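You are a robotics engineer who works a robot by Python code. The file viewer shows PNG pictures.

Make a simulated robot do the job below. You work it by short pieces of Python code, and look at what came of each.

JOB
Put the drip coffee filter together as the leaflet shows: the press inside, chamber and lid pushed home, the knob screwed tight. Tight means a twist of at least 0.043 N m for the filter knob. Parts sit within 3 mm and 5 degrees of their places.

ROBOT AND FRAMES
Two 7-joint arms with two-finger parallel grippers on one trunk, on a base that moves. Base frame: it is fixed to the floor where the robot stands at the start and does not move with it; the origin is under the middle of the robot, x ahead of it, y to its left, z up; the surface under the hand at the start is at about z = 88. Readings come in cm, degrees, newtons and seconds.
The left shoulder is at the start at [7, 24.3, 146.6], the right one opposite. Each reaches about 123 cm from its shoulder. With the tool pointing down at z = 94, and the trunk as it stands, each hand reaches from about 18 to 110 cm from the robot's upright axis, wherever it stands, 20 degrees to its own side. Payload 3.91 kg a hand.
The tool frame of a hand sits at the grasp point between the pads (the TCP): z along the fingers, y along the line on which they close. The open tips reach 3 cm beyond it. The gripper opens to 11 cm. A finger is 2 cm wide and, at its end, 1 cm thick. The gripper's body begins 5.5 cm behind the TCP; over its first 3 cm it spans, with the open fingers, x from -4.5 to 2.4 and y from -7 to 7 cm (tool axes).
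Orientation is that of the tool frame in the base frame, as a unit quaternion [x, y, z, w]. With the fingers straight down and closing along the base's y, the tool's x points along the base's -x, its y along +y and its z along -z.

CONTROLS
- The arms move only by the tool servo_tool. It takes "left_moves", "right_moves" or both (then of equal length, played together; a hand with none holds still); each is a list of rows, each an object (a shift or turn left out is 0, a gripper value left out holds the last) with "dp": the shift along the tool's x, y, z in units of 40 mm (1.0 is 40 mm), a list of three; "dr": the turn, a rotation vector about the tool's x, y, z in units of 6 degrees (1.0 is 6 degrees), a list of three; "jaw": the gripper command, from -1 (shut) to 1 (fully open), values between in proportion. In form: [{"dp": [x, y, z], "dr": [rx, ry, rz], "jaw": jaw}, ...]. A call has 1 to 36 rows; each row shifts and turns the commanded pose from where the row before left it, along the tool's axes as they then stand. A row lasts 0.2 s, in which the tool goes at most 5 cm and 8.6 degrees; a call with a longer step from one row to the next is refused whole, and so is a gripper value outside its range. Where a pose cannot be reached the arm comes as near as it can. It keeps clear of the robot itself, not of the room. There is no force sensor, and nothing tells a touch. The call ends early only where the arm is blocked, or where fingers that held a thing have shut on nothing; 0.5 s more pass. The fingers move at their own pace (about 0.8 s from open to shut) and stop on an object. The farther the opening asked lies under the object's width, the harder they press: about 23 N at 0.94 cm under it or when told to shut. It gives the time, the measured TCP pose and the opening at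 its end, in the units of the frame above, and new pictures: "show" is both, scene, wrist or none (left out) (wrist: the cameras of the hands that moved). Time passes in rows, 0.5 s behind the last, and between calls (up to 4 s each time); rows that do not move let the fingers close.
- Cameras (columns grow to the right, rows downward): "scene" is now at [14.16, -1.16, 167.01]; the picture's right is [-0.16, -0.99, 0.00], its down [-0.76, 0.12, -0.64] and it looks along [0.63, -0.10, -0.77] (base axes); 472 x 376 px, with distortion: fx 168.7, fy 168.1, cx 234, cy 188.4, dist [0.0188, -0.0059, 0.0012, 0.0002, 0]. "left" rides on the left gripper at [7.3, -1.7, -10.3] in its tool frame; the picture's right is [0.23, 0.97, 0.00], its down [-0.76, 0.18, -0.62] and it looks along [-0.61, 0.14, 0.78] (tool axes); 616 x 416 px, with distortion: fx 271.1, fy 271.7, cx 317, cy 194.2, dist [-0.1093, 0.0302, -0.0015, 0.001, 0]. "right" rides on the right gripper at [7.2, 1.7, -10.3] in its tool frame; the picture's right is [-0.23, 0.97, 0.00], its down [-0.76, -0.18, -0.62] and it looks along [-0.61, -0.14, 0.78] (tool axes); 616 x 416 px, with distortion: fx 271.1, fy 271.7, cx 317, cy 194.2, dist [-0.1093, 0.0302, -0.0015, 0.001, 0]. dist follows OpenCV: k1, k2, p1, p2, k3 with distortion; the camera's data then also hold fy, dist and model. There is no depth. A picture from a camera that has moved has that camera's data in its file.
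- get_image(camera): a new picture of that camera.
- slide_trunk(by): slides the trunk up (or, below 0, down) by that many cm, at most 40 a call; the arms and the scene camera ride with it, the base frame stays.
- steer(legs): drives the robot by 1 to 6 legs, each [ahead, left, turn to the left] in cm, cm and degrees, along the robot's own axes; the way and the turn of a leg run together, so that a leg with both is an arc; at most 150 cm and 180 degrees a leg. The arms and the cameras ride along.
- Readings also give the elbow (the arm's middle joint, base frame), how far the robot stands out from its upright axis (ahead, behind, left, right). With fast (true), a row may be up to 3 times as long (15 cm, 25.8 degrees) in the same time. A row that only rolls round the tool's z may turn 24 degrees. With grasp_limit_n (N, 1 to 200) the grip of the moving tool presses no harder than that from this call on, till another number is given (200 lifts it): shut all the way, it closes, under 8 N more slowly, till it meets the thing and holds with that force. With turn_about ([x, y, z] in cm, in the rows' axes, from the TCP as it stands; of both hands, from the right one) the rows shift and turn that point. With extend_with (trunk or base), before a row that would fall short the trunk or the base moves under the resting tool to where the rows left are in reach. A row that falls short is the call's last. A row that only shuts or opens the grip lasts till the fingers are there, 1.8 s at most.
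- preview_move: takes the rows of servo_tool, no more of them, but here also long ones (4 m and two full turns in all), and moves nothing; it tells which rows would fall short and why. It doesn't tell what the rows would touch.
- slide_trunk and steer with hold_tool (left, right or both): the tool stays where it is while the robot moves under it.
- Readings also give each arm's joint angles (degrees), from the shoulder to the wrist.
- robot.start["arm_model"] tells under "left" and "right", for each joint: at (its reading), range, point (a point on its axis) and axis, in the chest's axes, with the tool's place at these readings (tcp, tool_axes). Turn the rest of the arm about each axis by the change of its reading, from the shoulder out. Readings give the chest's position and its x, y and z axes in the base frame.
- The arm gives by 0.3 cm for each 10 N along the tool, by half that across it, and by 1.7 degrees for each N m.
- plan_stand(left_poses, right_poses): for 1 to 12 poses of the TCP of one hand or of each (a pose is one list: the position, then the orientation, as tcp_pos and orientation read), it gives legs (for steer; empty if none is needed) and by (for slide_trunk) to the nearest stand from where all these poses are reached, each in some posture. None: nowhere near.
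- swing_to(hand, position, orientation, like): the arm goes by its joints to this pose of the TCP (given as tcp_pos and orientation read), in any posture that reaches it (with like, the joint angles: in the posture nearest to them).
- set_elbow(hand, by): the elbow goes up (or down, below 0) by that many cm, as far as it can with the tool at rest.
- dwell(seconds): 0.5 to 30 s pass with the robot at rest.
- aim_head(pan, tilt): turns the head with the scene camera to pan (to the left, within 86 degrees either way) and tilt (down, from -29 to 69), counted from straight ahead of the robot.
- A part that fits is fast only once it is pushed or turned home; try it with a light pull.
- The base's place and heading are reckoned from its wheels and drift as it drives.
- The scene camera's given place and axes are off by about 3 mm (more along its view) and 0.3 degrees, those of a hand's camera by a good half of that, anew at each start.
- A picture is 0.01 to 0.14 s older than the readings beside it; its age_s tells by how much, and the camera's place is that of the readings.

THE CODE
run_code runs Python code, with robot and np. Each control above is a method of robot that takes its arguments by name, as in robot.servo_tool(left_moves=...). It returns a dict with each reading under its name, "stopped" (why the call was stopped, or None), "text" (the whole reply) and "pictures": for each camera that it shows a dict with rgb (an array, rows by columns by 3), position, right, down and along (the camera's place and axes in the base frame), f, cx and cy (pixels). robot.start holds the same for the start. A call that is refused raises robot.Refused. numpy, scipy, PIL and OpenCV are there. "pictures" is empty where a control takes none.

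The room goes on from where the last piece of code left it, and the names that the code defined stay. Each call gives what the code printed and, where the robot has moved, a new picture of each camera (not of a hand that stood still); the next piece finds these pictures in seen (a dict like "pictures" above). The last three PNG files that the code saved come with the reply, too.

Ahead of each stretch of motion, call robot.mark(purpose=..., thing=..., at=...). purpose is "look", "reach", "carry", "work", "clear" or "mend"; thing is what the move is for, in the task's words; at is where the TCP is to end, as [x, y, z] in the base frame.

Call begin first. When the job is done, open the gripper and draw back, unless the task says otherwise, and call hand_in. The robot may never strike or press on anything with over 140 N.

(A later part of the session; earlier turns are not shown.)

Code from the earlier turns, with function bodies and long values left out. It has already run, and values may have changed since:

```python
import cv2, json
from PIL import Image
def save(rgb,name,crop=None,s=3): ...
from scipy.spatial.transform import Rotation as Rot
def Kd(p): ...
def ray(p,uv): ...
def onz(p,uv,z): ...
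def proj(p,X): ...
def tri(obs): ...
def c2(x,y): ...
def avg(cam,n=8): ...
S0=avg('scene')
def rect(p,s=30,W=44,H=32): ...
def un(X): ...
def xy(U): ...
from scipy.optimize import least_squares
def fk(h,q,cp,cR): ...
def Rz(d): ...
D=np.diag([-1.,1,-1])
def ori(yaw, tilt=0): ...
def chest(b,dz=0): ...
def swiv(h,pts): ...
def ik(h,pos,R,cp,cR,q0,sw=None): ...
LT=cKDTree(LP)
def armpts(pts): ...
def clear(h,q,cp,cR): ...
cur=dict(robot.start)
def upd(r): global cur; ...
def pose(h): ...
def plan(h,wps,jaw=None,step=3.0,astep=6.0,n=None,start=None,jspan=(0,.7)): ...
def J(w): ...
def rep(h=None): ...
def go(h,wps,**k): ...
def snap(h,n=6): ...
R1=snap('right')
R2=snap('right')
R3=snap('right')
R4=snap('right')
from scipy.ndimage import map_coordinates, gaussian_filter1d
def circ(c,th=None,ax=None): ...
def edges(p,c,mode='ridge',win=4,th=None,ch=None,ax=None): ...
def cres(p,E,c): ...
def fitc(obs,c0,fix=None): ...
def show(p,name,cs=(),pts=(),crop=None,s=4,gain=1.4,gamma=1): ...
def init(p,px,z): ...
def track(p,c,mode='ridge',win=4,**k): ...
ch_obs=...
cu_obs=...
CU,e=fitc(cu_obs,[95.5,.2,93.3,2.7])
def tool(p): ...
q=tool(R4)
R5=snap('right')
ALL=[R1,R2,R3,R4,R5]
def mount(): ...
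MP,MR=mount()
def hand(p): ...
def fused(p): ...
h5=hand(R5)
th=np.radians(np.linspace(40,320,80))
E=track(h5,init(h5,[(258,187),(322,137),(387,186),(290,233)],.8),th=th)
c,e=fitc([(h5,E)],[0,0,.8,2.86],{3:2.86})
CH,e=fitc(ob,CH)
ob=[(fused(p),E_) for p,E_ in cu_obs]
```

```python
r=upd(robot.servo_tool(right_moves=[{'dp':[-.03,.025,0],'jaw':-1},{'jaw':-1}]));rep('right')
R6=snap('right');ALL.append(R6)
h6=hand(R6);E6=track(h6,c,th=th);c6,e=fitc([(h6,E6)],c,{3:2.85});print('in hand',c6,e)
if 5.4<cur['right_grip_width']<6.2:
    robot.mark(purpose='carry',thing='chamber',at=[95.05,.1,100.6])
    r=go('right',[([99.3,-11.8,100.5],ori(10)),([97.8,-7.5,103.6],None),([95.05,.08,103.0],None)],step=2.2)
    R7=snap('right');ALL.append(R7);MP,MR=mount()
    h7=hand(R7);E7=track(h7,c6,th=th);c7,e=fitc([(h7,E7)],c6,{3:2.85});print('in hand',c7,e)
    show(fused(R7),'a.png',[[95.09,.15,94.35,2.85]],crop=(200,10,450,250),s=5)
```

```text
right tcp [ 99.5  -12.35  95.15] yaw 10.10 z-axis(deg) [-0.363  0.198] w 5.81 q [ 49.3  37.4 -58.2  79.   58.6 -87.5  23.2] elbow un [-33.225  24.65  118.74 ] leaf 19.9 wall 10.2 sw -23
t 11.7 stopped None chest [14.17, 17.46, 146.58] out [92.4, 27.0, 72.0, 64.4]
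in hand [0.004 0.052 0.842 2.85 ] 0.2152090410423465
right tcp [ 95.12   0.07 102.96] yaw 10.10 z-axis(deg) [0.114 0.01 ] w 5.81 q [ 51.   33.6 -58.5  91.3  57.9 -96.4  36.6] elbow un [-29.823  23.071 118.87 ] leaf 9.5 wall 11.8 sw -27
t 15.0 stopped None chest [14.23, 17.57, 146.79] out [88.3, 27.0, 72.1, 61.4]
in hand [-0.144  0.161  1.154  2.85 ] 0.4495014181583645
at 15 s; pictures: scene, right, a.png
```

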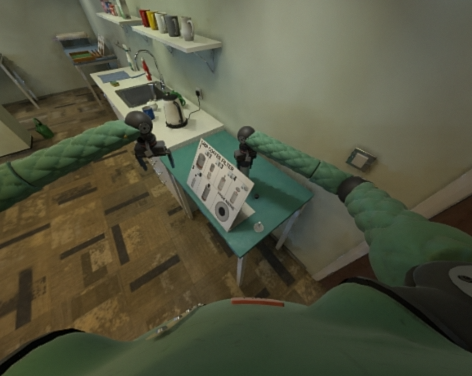

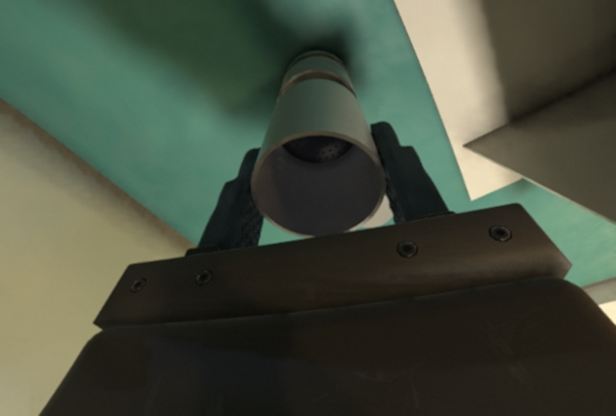

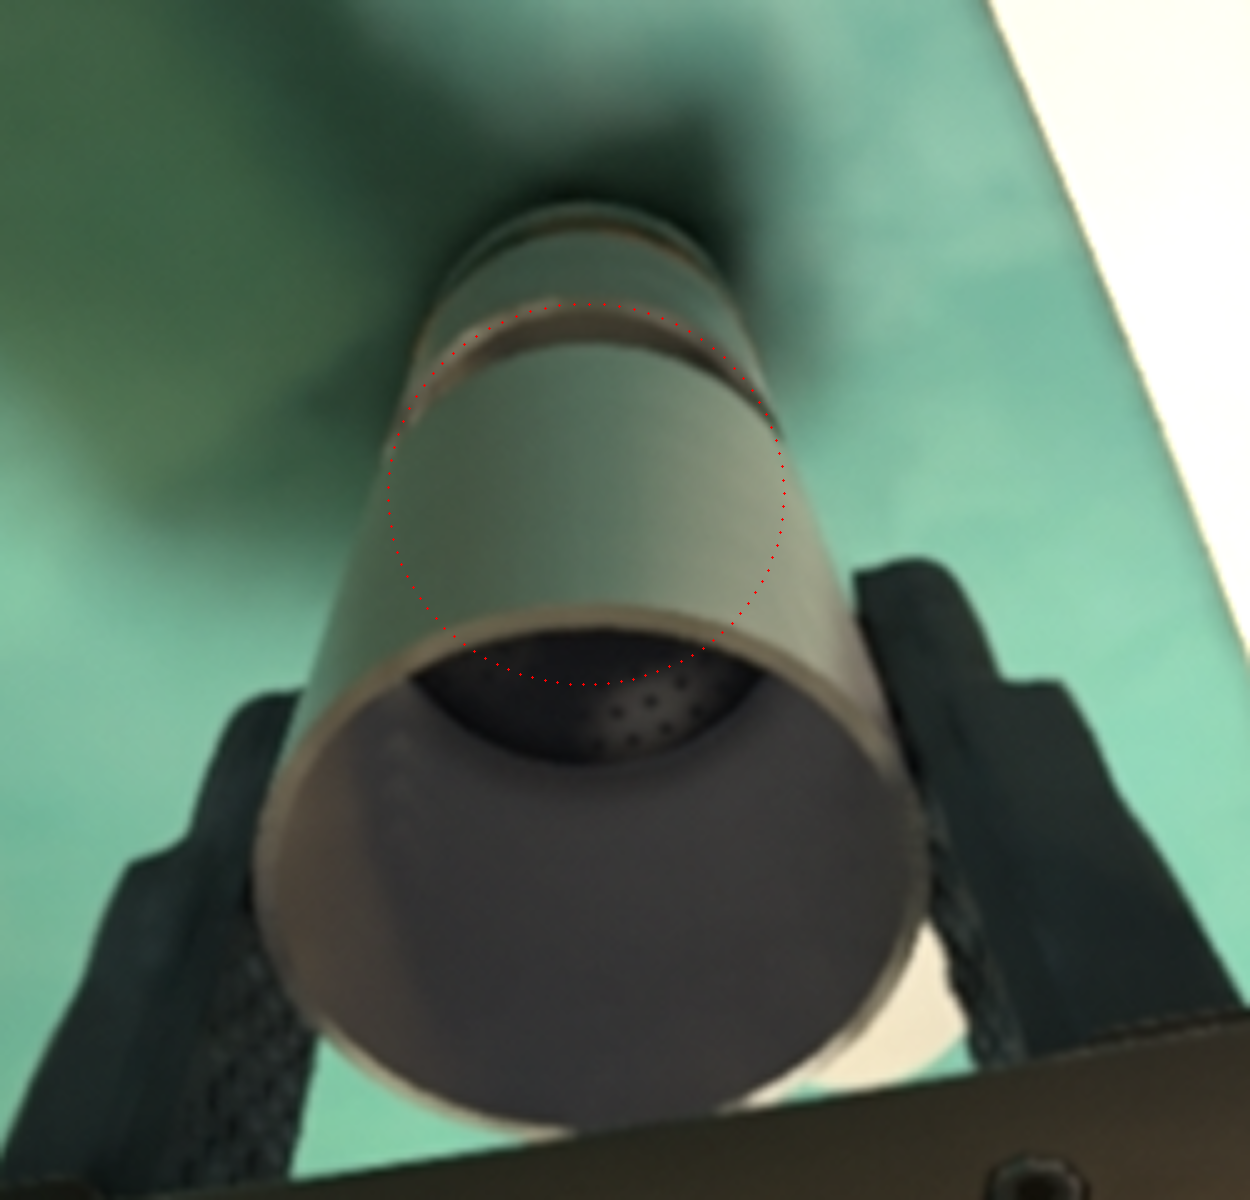

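```python
f5,f6,f7=fused(R5),fused(R6),fused(R7)
tn=np.radians(np.linspace(130,235,50))
# chamber on the table: height of its shoulder
c5w,_=fitc([(f5,E)],CH,{3:2.85})
Eb=edges(f5,[*c5w[:2],88.7,2.95],'down',3,th=tn,ch=[0,1,0]);cb,e=fitc([(f5,Eb)],[*c5w[:2],88.7,2.95],{0:c5w[0],3:2.95});print('R5 rim',c5w,'shoulder',cb,e,cb[2]-f5['tcp'][2])
Eb6=edges(f6,cb,'down',3,th=tn,ch=[0,1,0]);cb6,e=fitc([(f6,Eb6)],cb,{2:cb[2],3:2.95});print('R6',cb6,e,cb6[:3]-f6['tcp'], fitc([(hand(R6),Eb6)],[0,0,-6.4,2.95],{2:-6.4,3:2.95}))
zs=f7['tcp'][2]+cb6[2]-f6['tcp'][2]
Eb7=edges(f7,[95.1,.1,zs,2.95],'down',2.5,th=tn,ch=[-.7,1,0]);cb7,e=fitc([(f7,Eb7)],[95.1,.1,zs,2.95],{2:zs,3:2.95});print('R7 shoulder',cb7,e,fitc([(hand(R7),Eb7)],[0,0,-6.4,2.95],{2:-6.4,3:2.95}))
Ec=edges(f7,[95.09,.15,94.33,2.85],'ridge',2,th=tn);cc,e=fitc([(f7,Ec)],CU,{2:94.33,3:2.85});print('cup rim',cc,e, f7['tcp'])
show(f7,'a.png',[cb7,cc],[Eb7,Ec],crop=(260,40,380,130),s=10,gain=2)
c6=fitc([(hand(R6),E6)],c,{3:2.85})[0]
show(hand(R6),'b.png',[c6],crop=(230,60,420,250),s=5,gain=2);show(hand(R7),'c.png',[c6],crop=(230,60,420,250),s=5,gain=2)
```

```text
R5 rim [ 99.534 -12.14   95.921   2.85 ] shoulder [ 99.534 -12.146  88.646   2.95 ] 0.0610466682431999 -6.4458653869988325
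R6 [ 99.418 -12.18   88.646   2.95 ] 0.1173936978829589 [-0.018  0.086 -6.536] (array([-0.004,  0.071, -6.4  ,  2.95 ]), np.float64(0.08331653828266972))
R7 shoulder [95.152  0.205 96.399  2.95 ] 0.0921149697198826 (array([ 0.003,  0.096, -6.4  ,  2.95 ]), np.float64(0.07016389392040132))
cup rim [95.098  0.121 94.33   2.85 ] 0.12809485186136144 [ 95.124   0.109 102.935]
at 15 s; pictures: a.png, b.png, c.png
```

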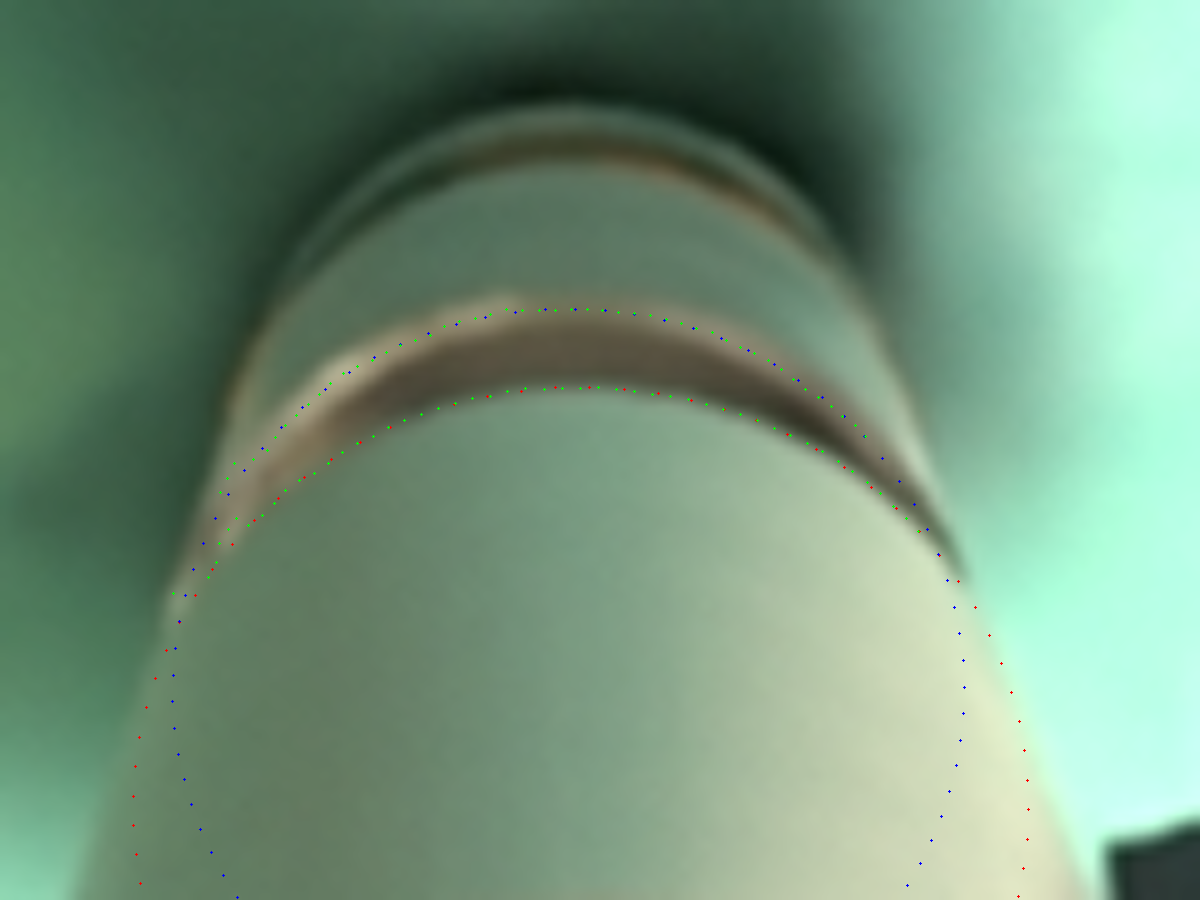

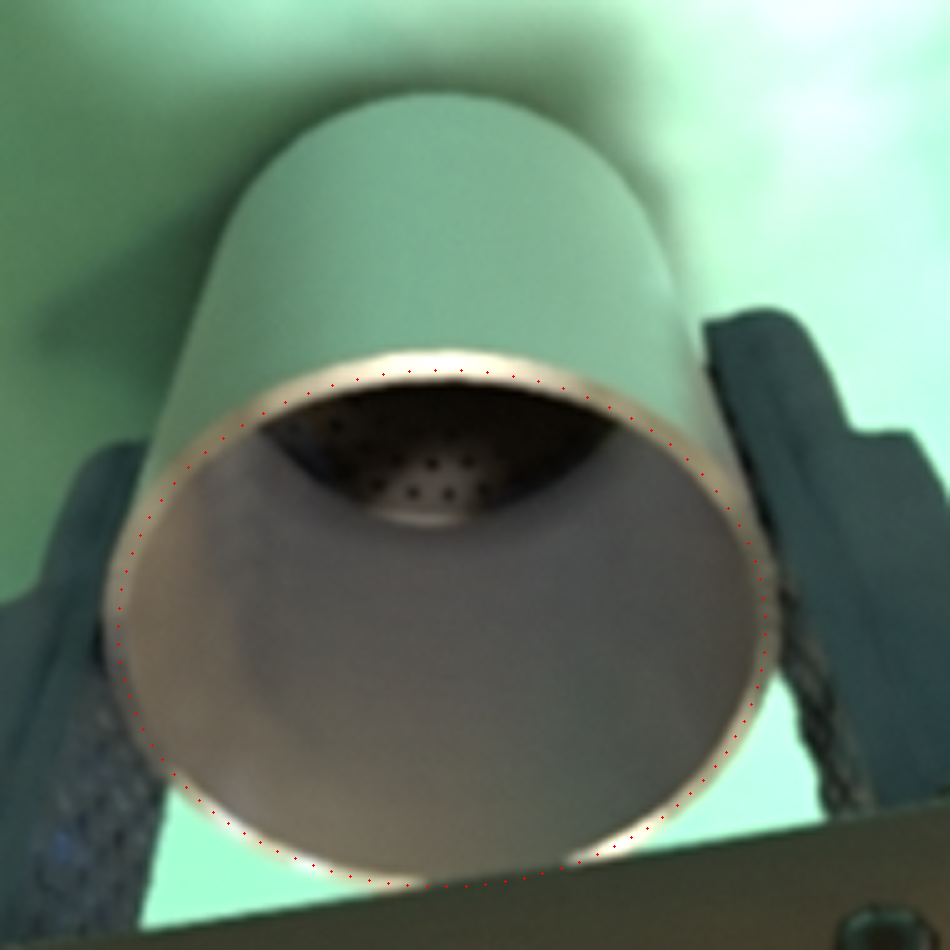

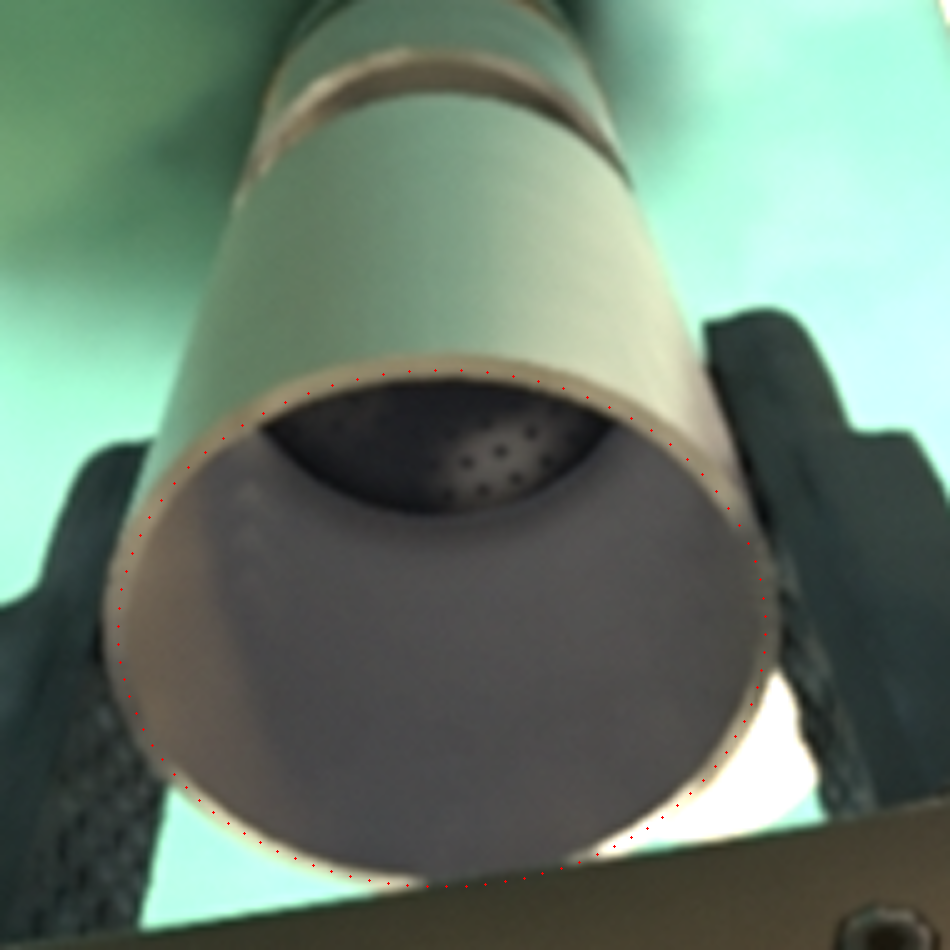

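```python
def relrows(h,ds,Rn=None):
    R=pose(h)[1] if Rn is None else Rn
    return [{'dp':(R.T@np.array(d,float)/4).tolist()} for d in ds]
def rel(h,ds,**k):
    r=upd(robot.servo_tool(**{h+'_moves':relrows(h,ds)},**k));rep(h);return r
def look():
    global MP,MR
    p=snap('right');ALL.append(p);MP,MR=mount();f=fused(p);print('fused tcp',f['tcp'],'tilt',np.degrees(f['R'][:2,2]),'yaw %.2f'%np.degrees(np.arctan2(-f['R'][0,1],f['R'][1,1])));return p
r=rel('right',[[-.04,-.06,-.45],[-.01,-.02,-.45],[0,0,-.35],[0,0,-.3],[0,0,-.3],[0,0,-.3]])
R8=look()
show(fused(R8),'a.png',[[95.1,.12,87.7,2.95]],crop=(250,40,390,150),s=9,gain=2)
```

```text
right tcp [ 94.98   0.08 100.92] yaw 10.10 z-axis(deg) [0.114 0.01 ] w 5.81 q [ 50.   33.4 -58.9  90.2  57.  -94.9  36. ] elbow un [-30.042  22.749 118.07 ] leaf 8.5 wall 12.1 sw -27
t 16.7 stopped None chest [14.22, 17.56, 146.79] out [88.1, 27.0, 72.1, 61.2]
fused tcp [ 95.013   0.133 100.885] tilt [0.078 0.044] yaw 10.07
at 17 s; pictures: scene, right, a.png
```

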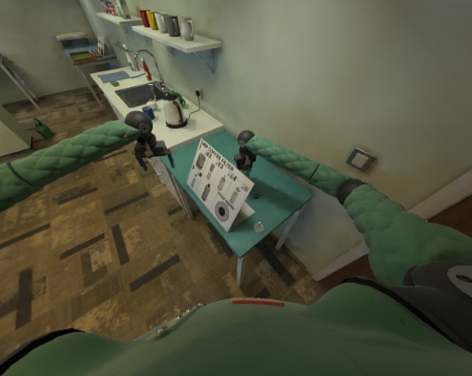

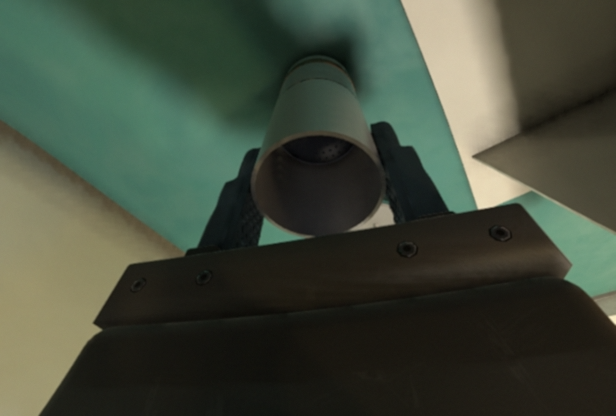

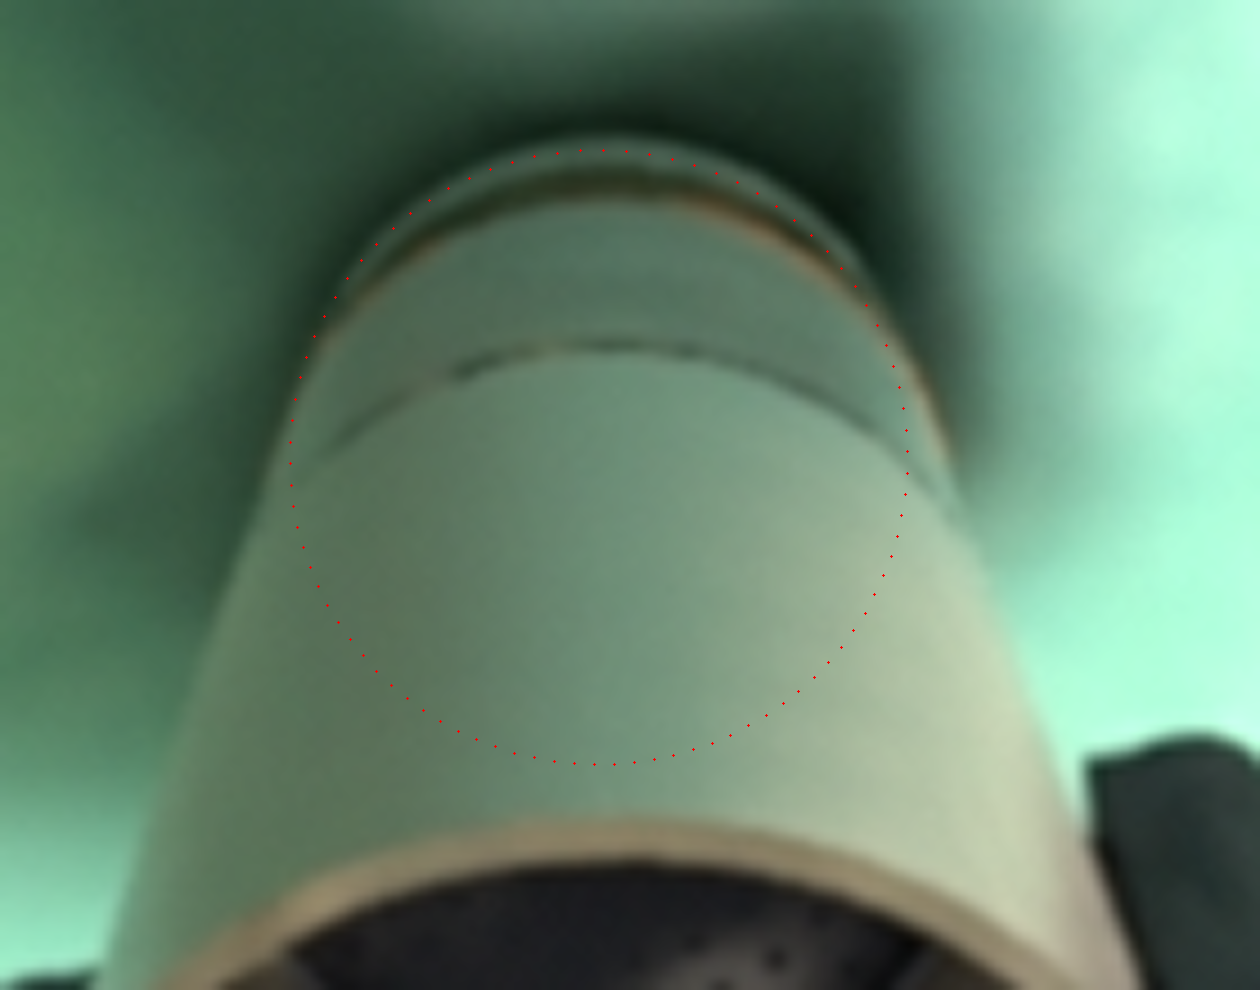

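```python
robot.mark(purpose='work',thing='chamber',at=[95.05,.1,100.7])
r=rel('right',[[0,0,-.3],[0,0,-.3],[0,0,-.25]])
R9=look()
show(fused(R9),'a.png',[[95.1,.12,87.7,2.95]],crop=(250,40,390,150),s=9,gain=2)
```

```text
right tcp [ 94.92   0.05 100.48] yaw 10.10 z-axis(deg) [0.228 0.02 ] w 5.81 q [ 49.8  33.2 -58.9  89.9  56.7 -94.6  35.9] elbow un [-30.224  22.806 117.96 ] leaf 8.1 wall 12.4 sw -27
t 17.6 stopped None chest [14.03, 17.56, 146.6] out [88.1, 27.0, 72.1, 61.0]
fused tcp [ 94.94    0.082 100.446] tilt [0.187 0.007] yaw 10.09
at 18 s; pictures: scene, right, a.png
```

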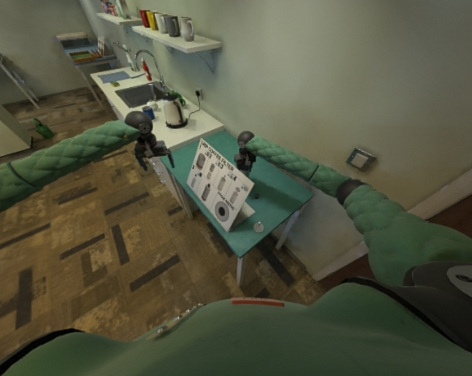

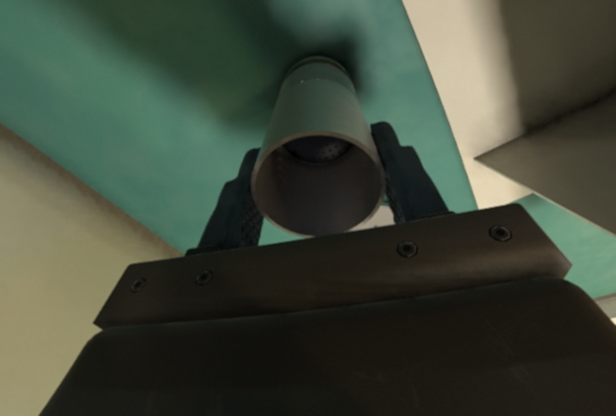

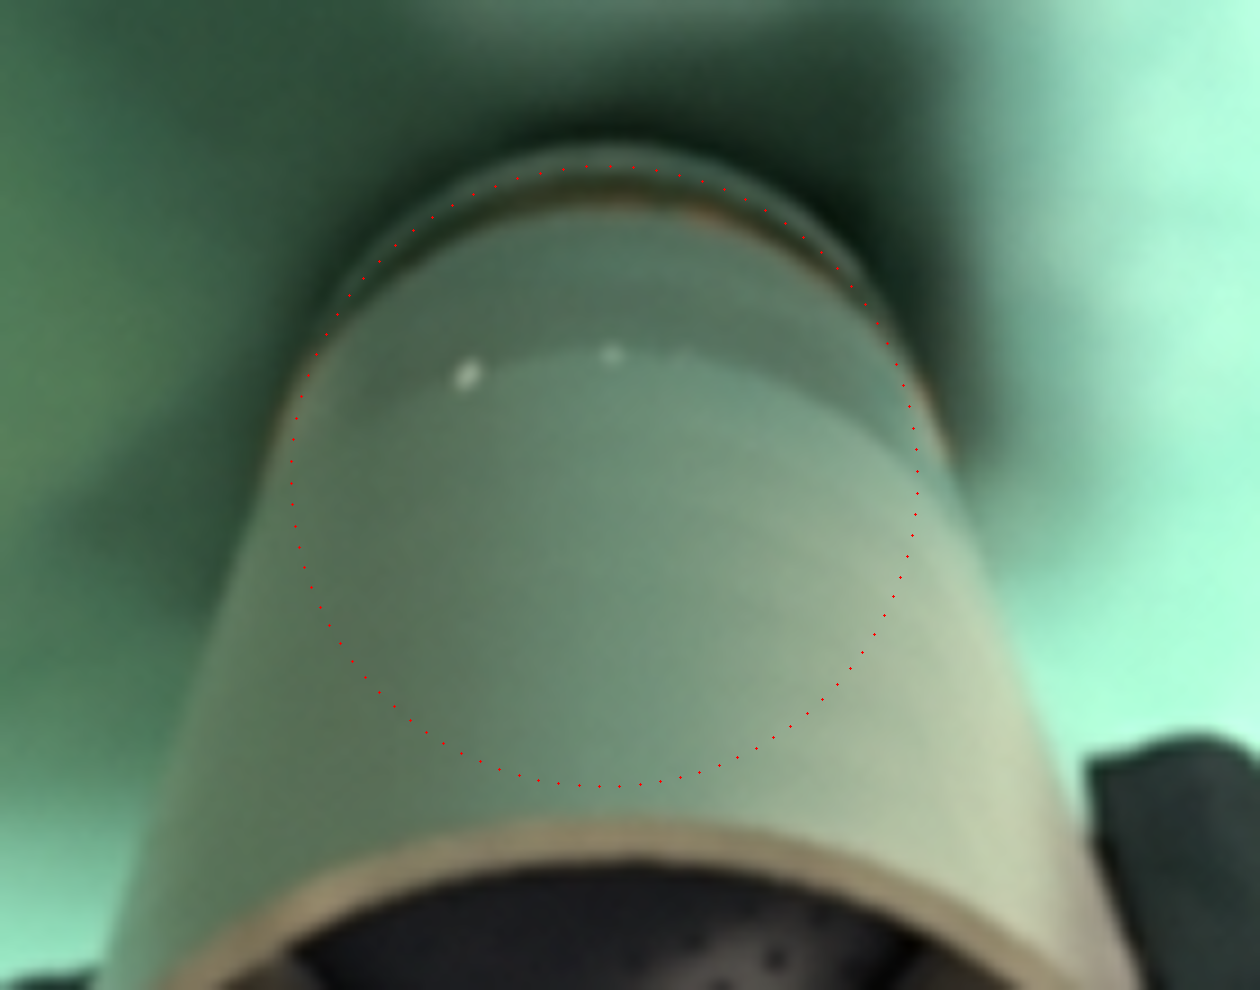

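```python
robot.mark(purpose='work',thing='chamber (light pull)',at=[95.0,.1,101.3])
r=rel('right',[[0,0,.5],[0,0,.5],[0,0,.35]])
R10=look()
show(fused(R10),'a.png',[[95.1,.12,87.7,2.95]],crop=(250,40,390,150),s=9,gain=2)
for p in (R8,R9,R10):
    h=hand(p);Eb=edges(h,[0,.08,-13.5,2.95],'down',2.5,th=tn,ch=[0,1,0]);print(fitc([(h,Eb)],[0,.08,-13.5,2.95],{0:0,3:2.95}))
```

```text
right tcp [ 94.98   0.07 101.39] yaw 10.10 z-axis(deg) [0.114 0.01 ] w 5.81 q [ 50.1  33.4 -58.6  90.5  57.  -95.3  36.1] elbow un [-30.073  22.662 118.09 ] leaf 8.5 wall 12.2 sw -28
t 18.6 stopped None chest [14.16, 17.61, 146.59] out [88.2, 27.0, 72.1, 61.2]
fused tcp [ 95.015   0.009 101.328] tilt [0.122 0.073] yaw 10.08
(array([  0.   ,   0.073, -13.285,   2.95 ]), np.float64(0.09439813708230797))
(array([  0.   ,   0.057, -13.011,   2.95 ]), np.float64(0.09686610437600707))
(array([  0.   ,   0.058, -13.048,   2.95 ]), np.float64(0.08253872181060887))
at 19 s; pictures: scene, right, a.png
```

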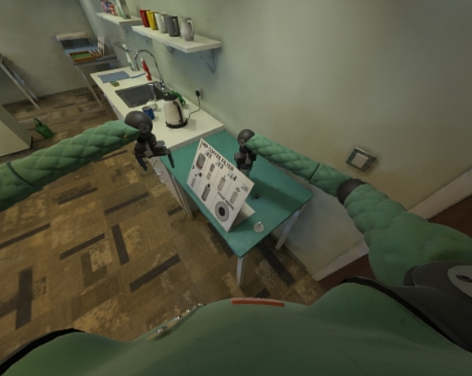

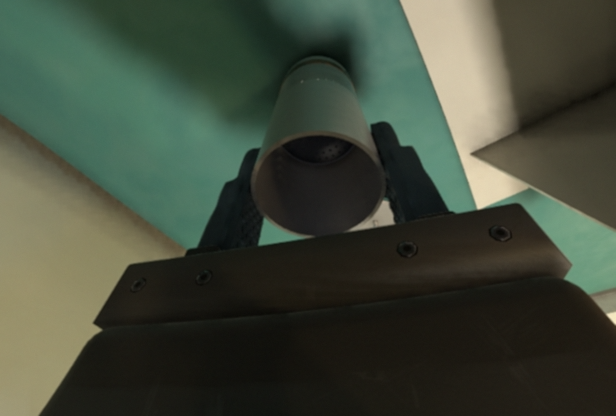

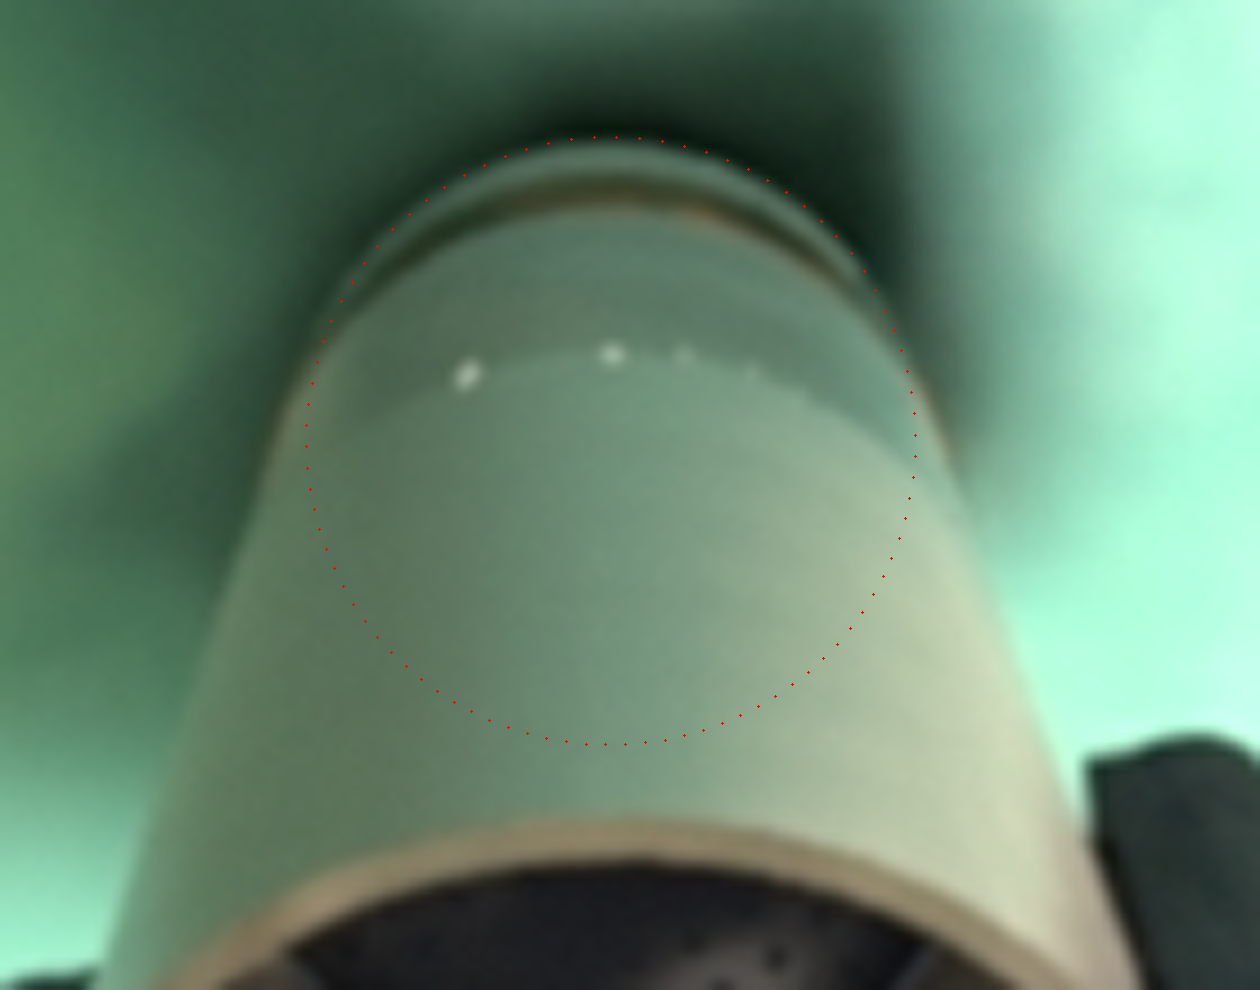

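```python
S4=snap('scene')
t,T,pts=fk('right',cur['right_joint angles'],np.array(cur['chest position']),np.array(cur['chest axes']).T);print(t,pts[5],proj(S4,pts[5]),proj(S4,pose('right')[0]))
tc=pose('right')[0]
show(S4,'a.png',[[tc[0],tc[1],tc[2]+19,4.5],[tc[0],tc[1],tc[2]+10.3,9.5],np.array([[71.68,.89,114.25],[64.33,13.75,88]])],crop=(205,120,295,245),s=9,gain=2)
show(R2,'b.png',crop=(370,0,450,50),s=10,gain=1)
show(S0,'c.png',crop=(240,95,300,175),s=12,gain=2.5)
print('table z',100.446-13.03)
```

```text
[ 94.041   0.111 102.179] [ 93.8     0.092 121.18 ] [246.105 137.695] [243.681 166.914]
table z 87.416
at 19 s; pictures: a.png, b.png, c.png
```

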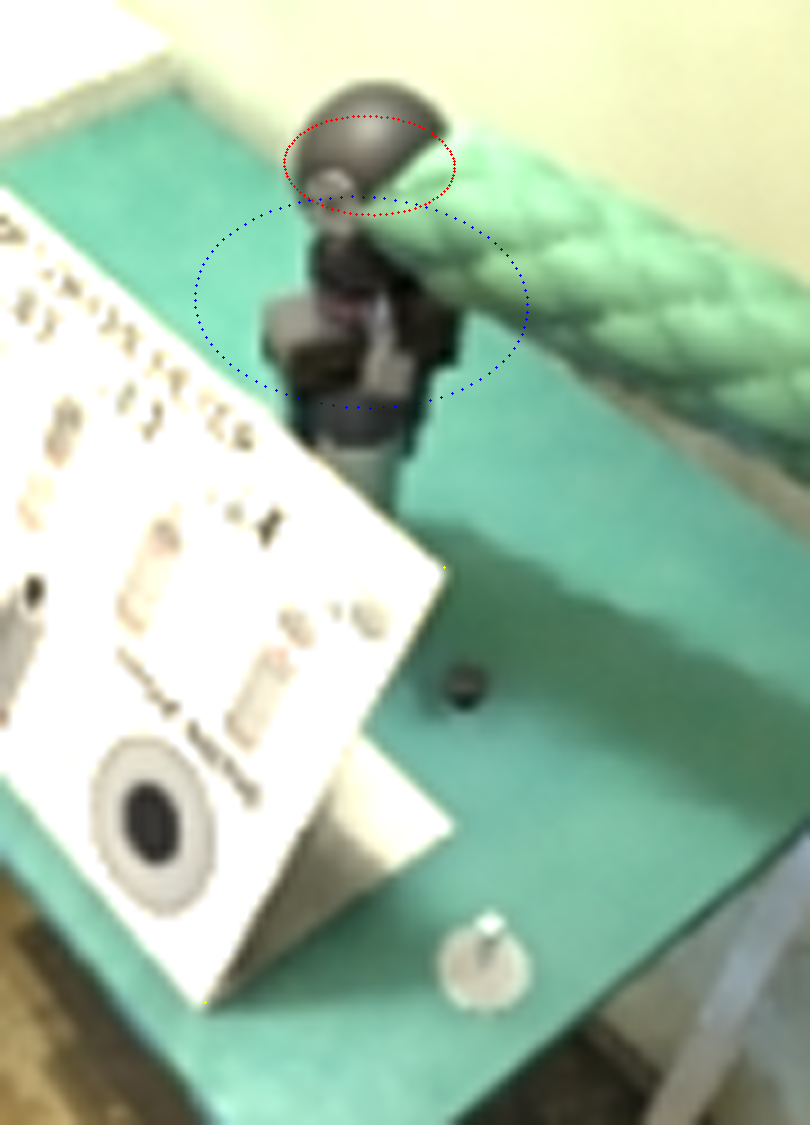

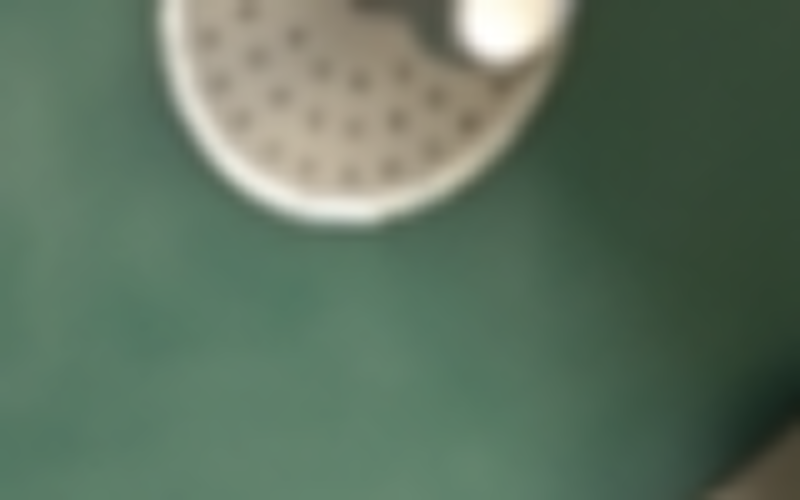

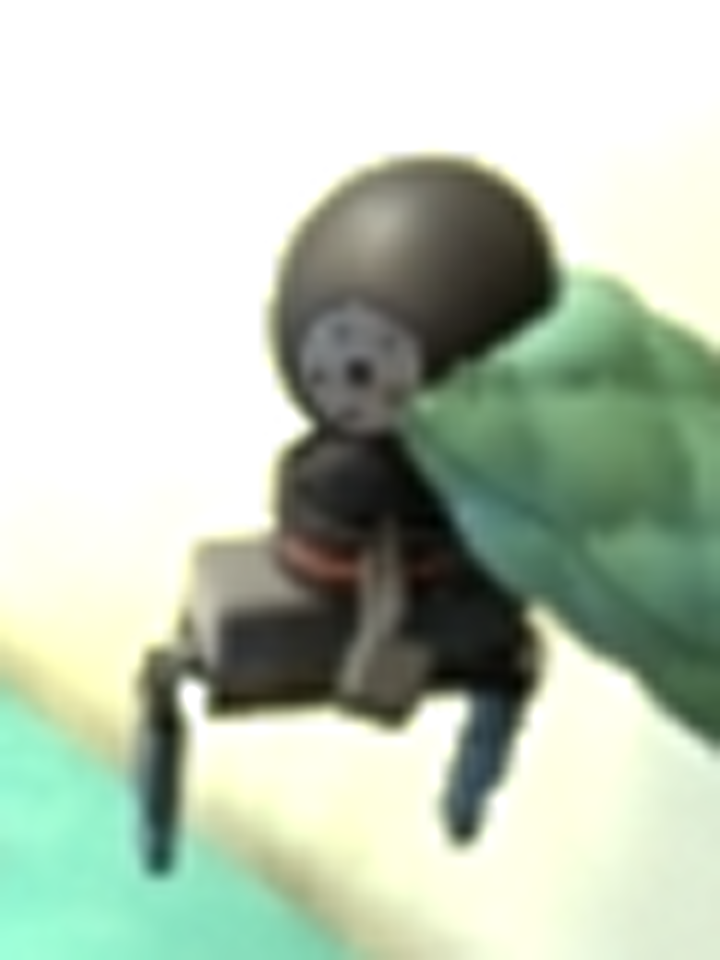

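```python
print(tri([(S4,(258.9,222.2)),(R2,(420,1.5)),(S0,c2(637,738))]));PR=onz(S4,(258.3,227.1),87.8);print(PR,un(PR))
robot.mark(purpose='carry',thing='cup with chamber',at=[96.5,-2.6,100.45])
r=rel('right',[[.3,-.5,0],[.5,-.9,0],[.5,-.85,-.1],[.2,-.35,-.25],[0,0,-.3],[0,0,-.25]])
R11=look()
robot.mark(purpose='clear',thing='chamber',at=[96.5,-2.6,106.5])
rows=[{'jaw':J(8)}]+relrows('right',[[0,0,.8],[0,0,1.8],[0,0,2.0],[0,0,1.4]])
r=upd(robot.servo_tool(right_moves=rows));rep('right')
R12=look();f=fused(R12)
E12=track(f,[96.5,-2.55,101.3,2.85]);AS,e=fitc([(f,E12)],[96.5,-2.55,101.3,2.85],{3:2.85});print(AS,e)
show(f,'a.png',[AS],crop=(230,20,520,240),s=5)
```

```text
(array([64.285, -1.914, 92.915]), [array([-0. , -0.3]), array([-1.5, -0.9]), array([-0.3,  0.1])])
[64.049 -2.158 87.8  ] [-8.16  -1.143 87.8  ]
right tcp [ 96.57  -2.5  100.53] yaw 10.10 z-axis(deg) [0.114 0.01 ] w 5.81 q [ 50.6  34.4 -58.9  87.9  57.7 -93.6  33.4] elbow un [-30.989  23.498 118.44 ] leaf 10.9 wall 11.5 sw -26
t 20.2 stopped None chest [14.2, 17.59, 146.58] out [89.5, 27.0, 72.1, 62.1]
fused tcp [ 96.561  -2.498 100.496] tilt [0.116 0.068] yaw 10.05
right tcp [ 96.54  -2.64 106.54] yaw 10.10 z-axis(deg) [0.114 0.01 ] w 8.04 q [ 53.   35.1 -57.   90.9  59.9 -98.3  34.6] elbow un [-29.901  24.638 120.64 ] leaf 14.0 wall 10.6 sw -27
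t 21.8 stopped None chest [14.15, 17.59, 146.58] out [89.8, 27.0, 72.1, 62.7]
fused tcp [ 96.491  -2.594 106.519] tilt [0.122 0.095] yaw 10.12
[ 96.508  -2.458 101.23    2.85 ] 0.12473483567368568
at 22 s; pictures: scene, right, a.png
```

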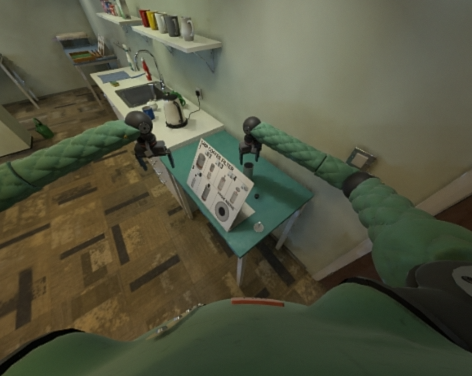

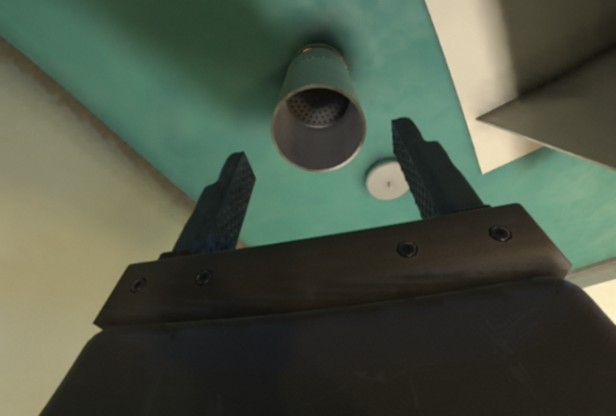

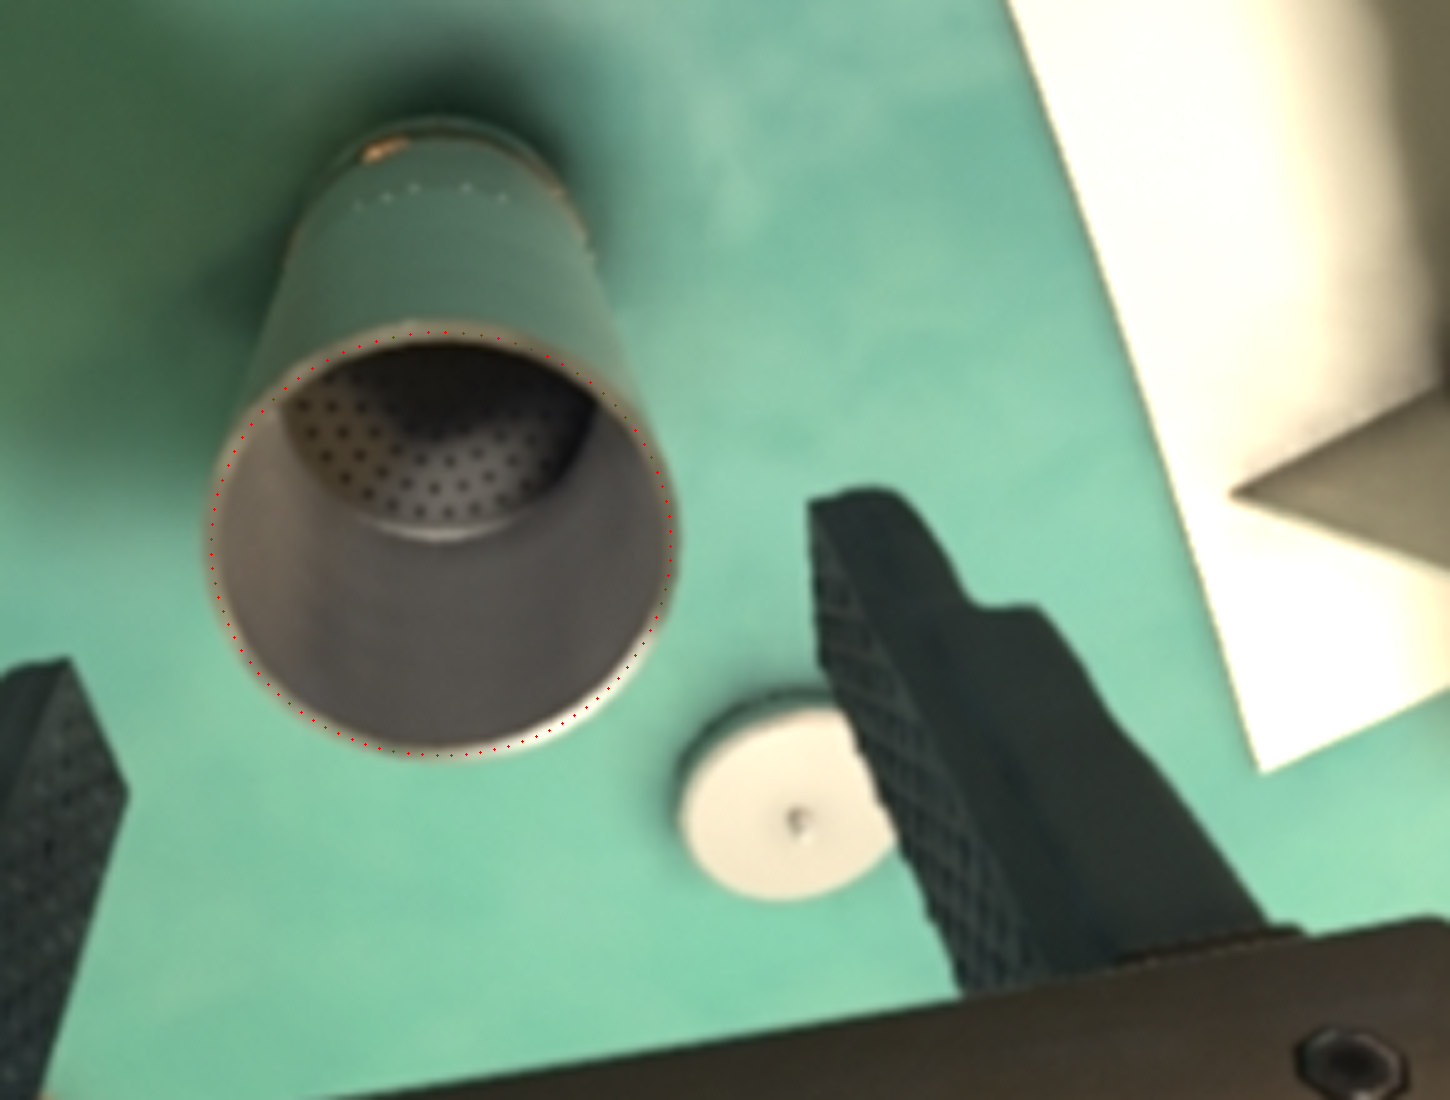

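```python
h=hand(R12)
for px in [(808,501),(880,489),(915,510),(968,602),(1035,608),(1120,735),(1195,830),(1270,925)]:
    uv=(230+(px[0]+.5)/5-.5,20+(px[1]+.5)/5-.5);r_=ray(h,uv)
    print(px,[h['position']+r_*((x-h['position'][0])/r_[0]) for x in(-.95,-.7)])
f=fused(R12)
Ef=edges(f,[*AS[:2],93.6,2.75],'down',4,th=np.radians(np.linspace(-5,55,30)));print('floor',fitc([(f,Ef)],[*AS[:2],93.6,2.75],{0:AS[0],1:AS[1],3:2.75}),fitc([(f,Ef)],[*AS[:2],93.6,2.75],{0:AS[0],1:AS[1],3:2.5}))
HB=np.array([[x,y,z] for x in np.linspace(-4.5,3,6) for y in np.linspace(-7,7,9) for z in np.linspace(-12.5,-5.5,5)]+[[x,y,z] for x in(5.5,7.5,9.3) for y in(0,1.8,3.6) for z in(-9.3,-11,-13)]+[[x,y,z] for x in(-1,1) for y in(-5.5,5.5) for z in(-3,0,3)])
def sim(h,rows,every=3):
    p,R=pose(h);q=np.array(cur[h+'_joint angles']);cp=np.array(cur['chest position']);cR=np.array(cur['chest axes']).T
    for i,w in enumerate(rows):
        p=p+R@np.array(w.get('dp',[0,0,0]))*4;R=R@Rot.from_rotvec(np.radians(np.array(w.get('dr',[0,0,0]))*6)).as_matrix()
        q,e=ik(h,p,R,cp,cR,q)
        if i%every==0 or i==len(rows)-1:
            c=clear(h,q,cp,cR);print(i,np.round(un(p),1),np.round(q),'err %.2f hand-leaf %.1f arm-leaf %.1f wall %.1f sw %.0f'%(e,LT.query(p+HB@R.T)[0].min(),*c[:3]),np.round(c[3],1))
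wp=[(xy([2,12.5,105.5]),ori(18)),(xy([-8,7,103]),ori(27)),(xy([-10,-1,99.5]),ori(30))]
rows=plan('right',wp,step=3.2,jaw=J(4),jspan=(.3,1));sim('right',rows,2);print(robot.preview_move(right_moves=rows)['text'])
```

```text
(808, 501) [array([-0.95 ,  4.214, -2.88 ]), array([-0.7  ,  4.311, -3.401])]
(880, 489) [array([-0.95 ,  4.94 , -2.825]), array([-0.7  ,  5.066, -3.344])]
(915, 510) [array([-0.95 ,  5.125, -2.215]), array([-0.7  ,  5.259, -2.71 ])]
(968, 602) [array([-0.95 ,  5.051, -0.306]), array([-0.7  ,  5.182, -0.724])]
(1035, 608) [array([-0.95 ,  5.53 , -0.002]), array([-0.7  ,  5.68 , -0.408])]
(1120, 735) [array([-0.95 ,  5.48 ,  1.964]), array([-0.7  ,  5.628,  1.636])]
(1195, 830) [array([-0.95 ,  5.527,  3.146]), array([-0.7  ,  5.676,  2.865])]
(1270, 925) [array([-0.95 ,  5.571,  4.134]), array([-0.7  ,  5.722,  3.893])]
floor (array([96.508, -2.458, 93.082,  2.75 ]), np.float64(0.5561921176309348)) (array([96.508, -2.458, 93.72 ,  2.5  ]), np.float64(0.27037319071852034))
0 [ 19.2  15.4 106.5] [ 53.  35. -57.  89.  60. -98.  33.] err 0.00 hand-leaf 7.8 arm-leaf 14.1 wall 10.7 sw -27 [-29.8  24.3 120.5]
2 [ 15.6  15.4 106.5] [ 51.  38. -57.  95.  61. -98.  33.] err 0.00 hand-leaf 7.9 arm-leaf 14.0 wall 9.4 sw -26 [-33.2  25.6 120.4]
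4 [  9.5  14.9 106.2] [ 48.  44. -56. 103.  62. -97.  34.] err 0.00 hand-leaf 7.4 arm-leaf 13.4 wall 7.7 sw -23 [-38.8  27.3 120.6]
6 [  3.6  13.3 105.7] [ 44.  49. -56. 111.  63. -96.  34.] err 0.00 hand-leaf 5.8 arm-leaf 11.8 wall 6.5 sw -20 [-44.   28.5 121.2]
8 [ -2.   10.4 104.8] [ 41.  54. -58. 118.  62. -94.  34.] err 0.00 hand-leaf 3.6 arm-leaf 9.2 wall 5.9 sw -18 [-48.3  29.1 122. ]
10 [ -7.3   7.4 103.3] [ 38.  57. -60. 125.  60. -92.  33.] err 0.00 hand-leaf 2.5 arm-leaf 8.1 wall 5.6 sw -15 [-52.2  29.4 122.8]
12 [ -9.9   3.3 101.3] [ 35.  57. -62. 128.  57. -91.  35.] err 0.00 hand-leaf 5.3 arm-leaf 7.0 wall 6.3 sw -15 [-53.   28.7 121.5]
14 [-10.   -0.4  99.8] [ 34.  54. -64. 129.  53. -92.  37.] err 0.00 hand-leaf 5.5 arm-leaf 6.0 wall 7.5 sw -17 [-51.5  27.5 119.3]
15 [-10.   -1.   99.5] [ 34.  54. -64. 129.  53. -92.  38.] err 0.00 hand-leaf 5.5 arm-leaf 5.9 wall 7.7 sw -18 [-51.3  27.3 118.9]
every row is in reach
at 22 s; pictures: scene
```

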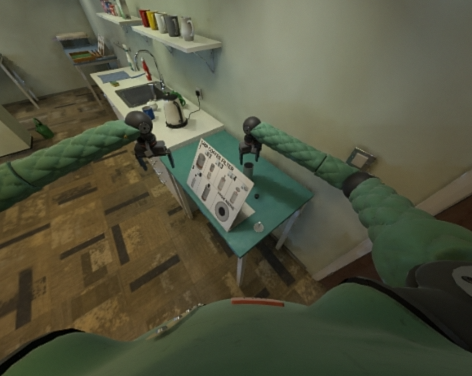

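```python
robot.mark(purpose='reach',thing='press',at=[64.1,-2.1,94.9])
wp=[(xy([1,12.6,105]),ori(20)),(xy([-8.8,7.2,102.5]),ori(28)),(xy([-9.8,-1,99.3]),ori(30))]
r=go('right',wp,step=2.8,jaw=J(4),jspan=(.3,1))
R13=look();f=fused(R13)
show(f,'a.png',[[64.05,-2.15,87.8,2.6],[64.05,-2.15,92.9,.7]],crop=(220,20,420,200),s=6,gain=1.2)
```

```text
right tcp [62.57 -3.   99.15] yaw 29.91 z-axis(deg) [ 0.17  -0.192] w 4.05 q [ 32.9  53.4 -63.2 130.3  51.5 -92.9  38. ] elbow un [-51.686  26.94  118.37 ] leaf 6.8 wall 8.1 sw -18
t 25.7 stopped None chest [13.89, 17.46, 146.58] out [81.3, 27.0, 71.9, 74.7]
fused tcp [62.646 -3.041 99.122] tilt [ 0.183 -0.176] yaw 29.95
at 26 s; pictures: scene, right, a.png
```

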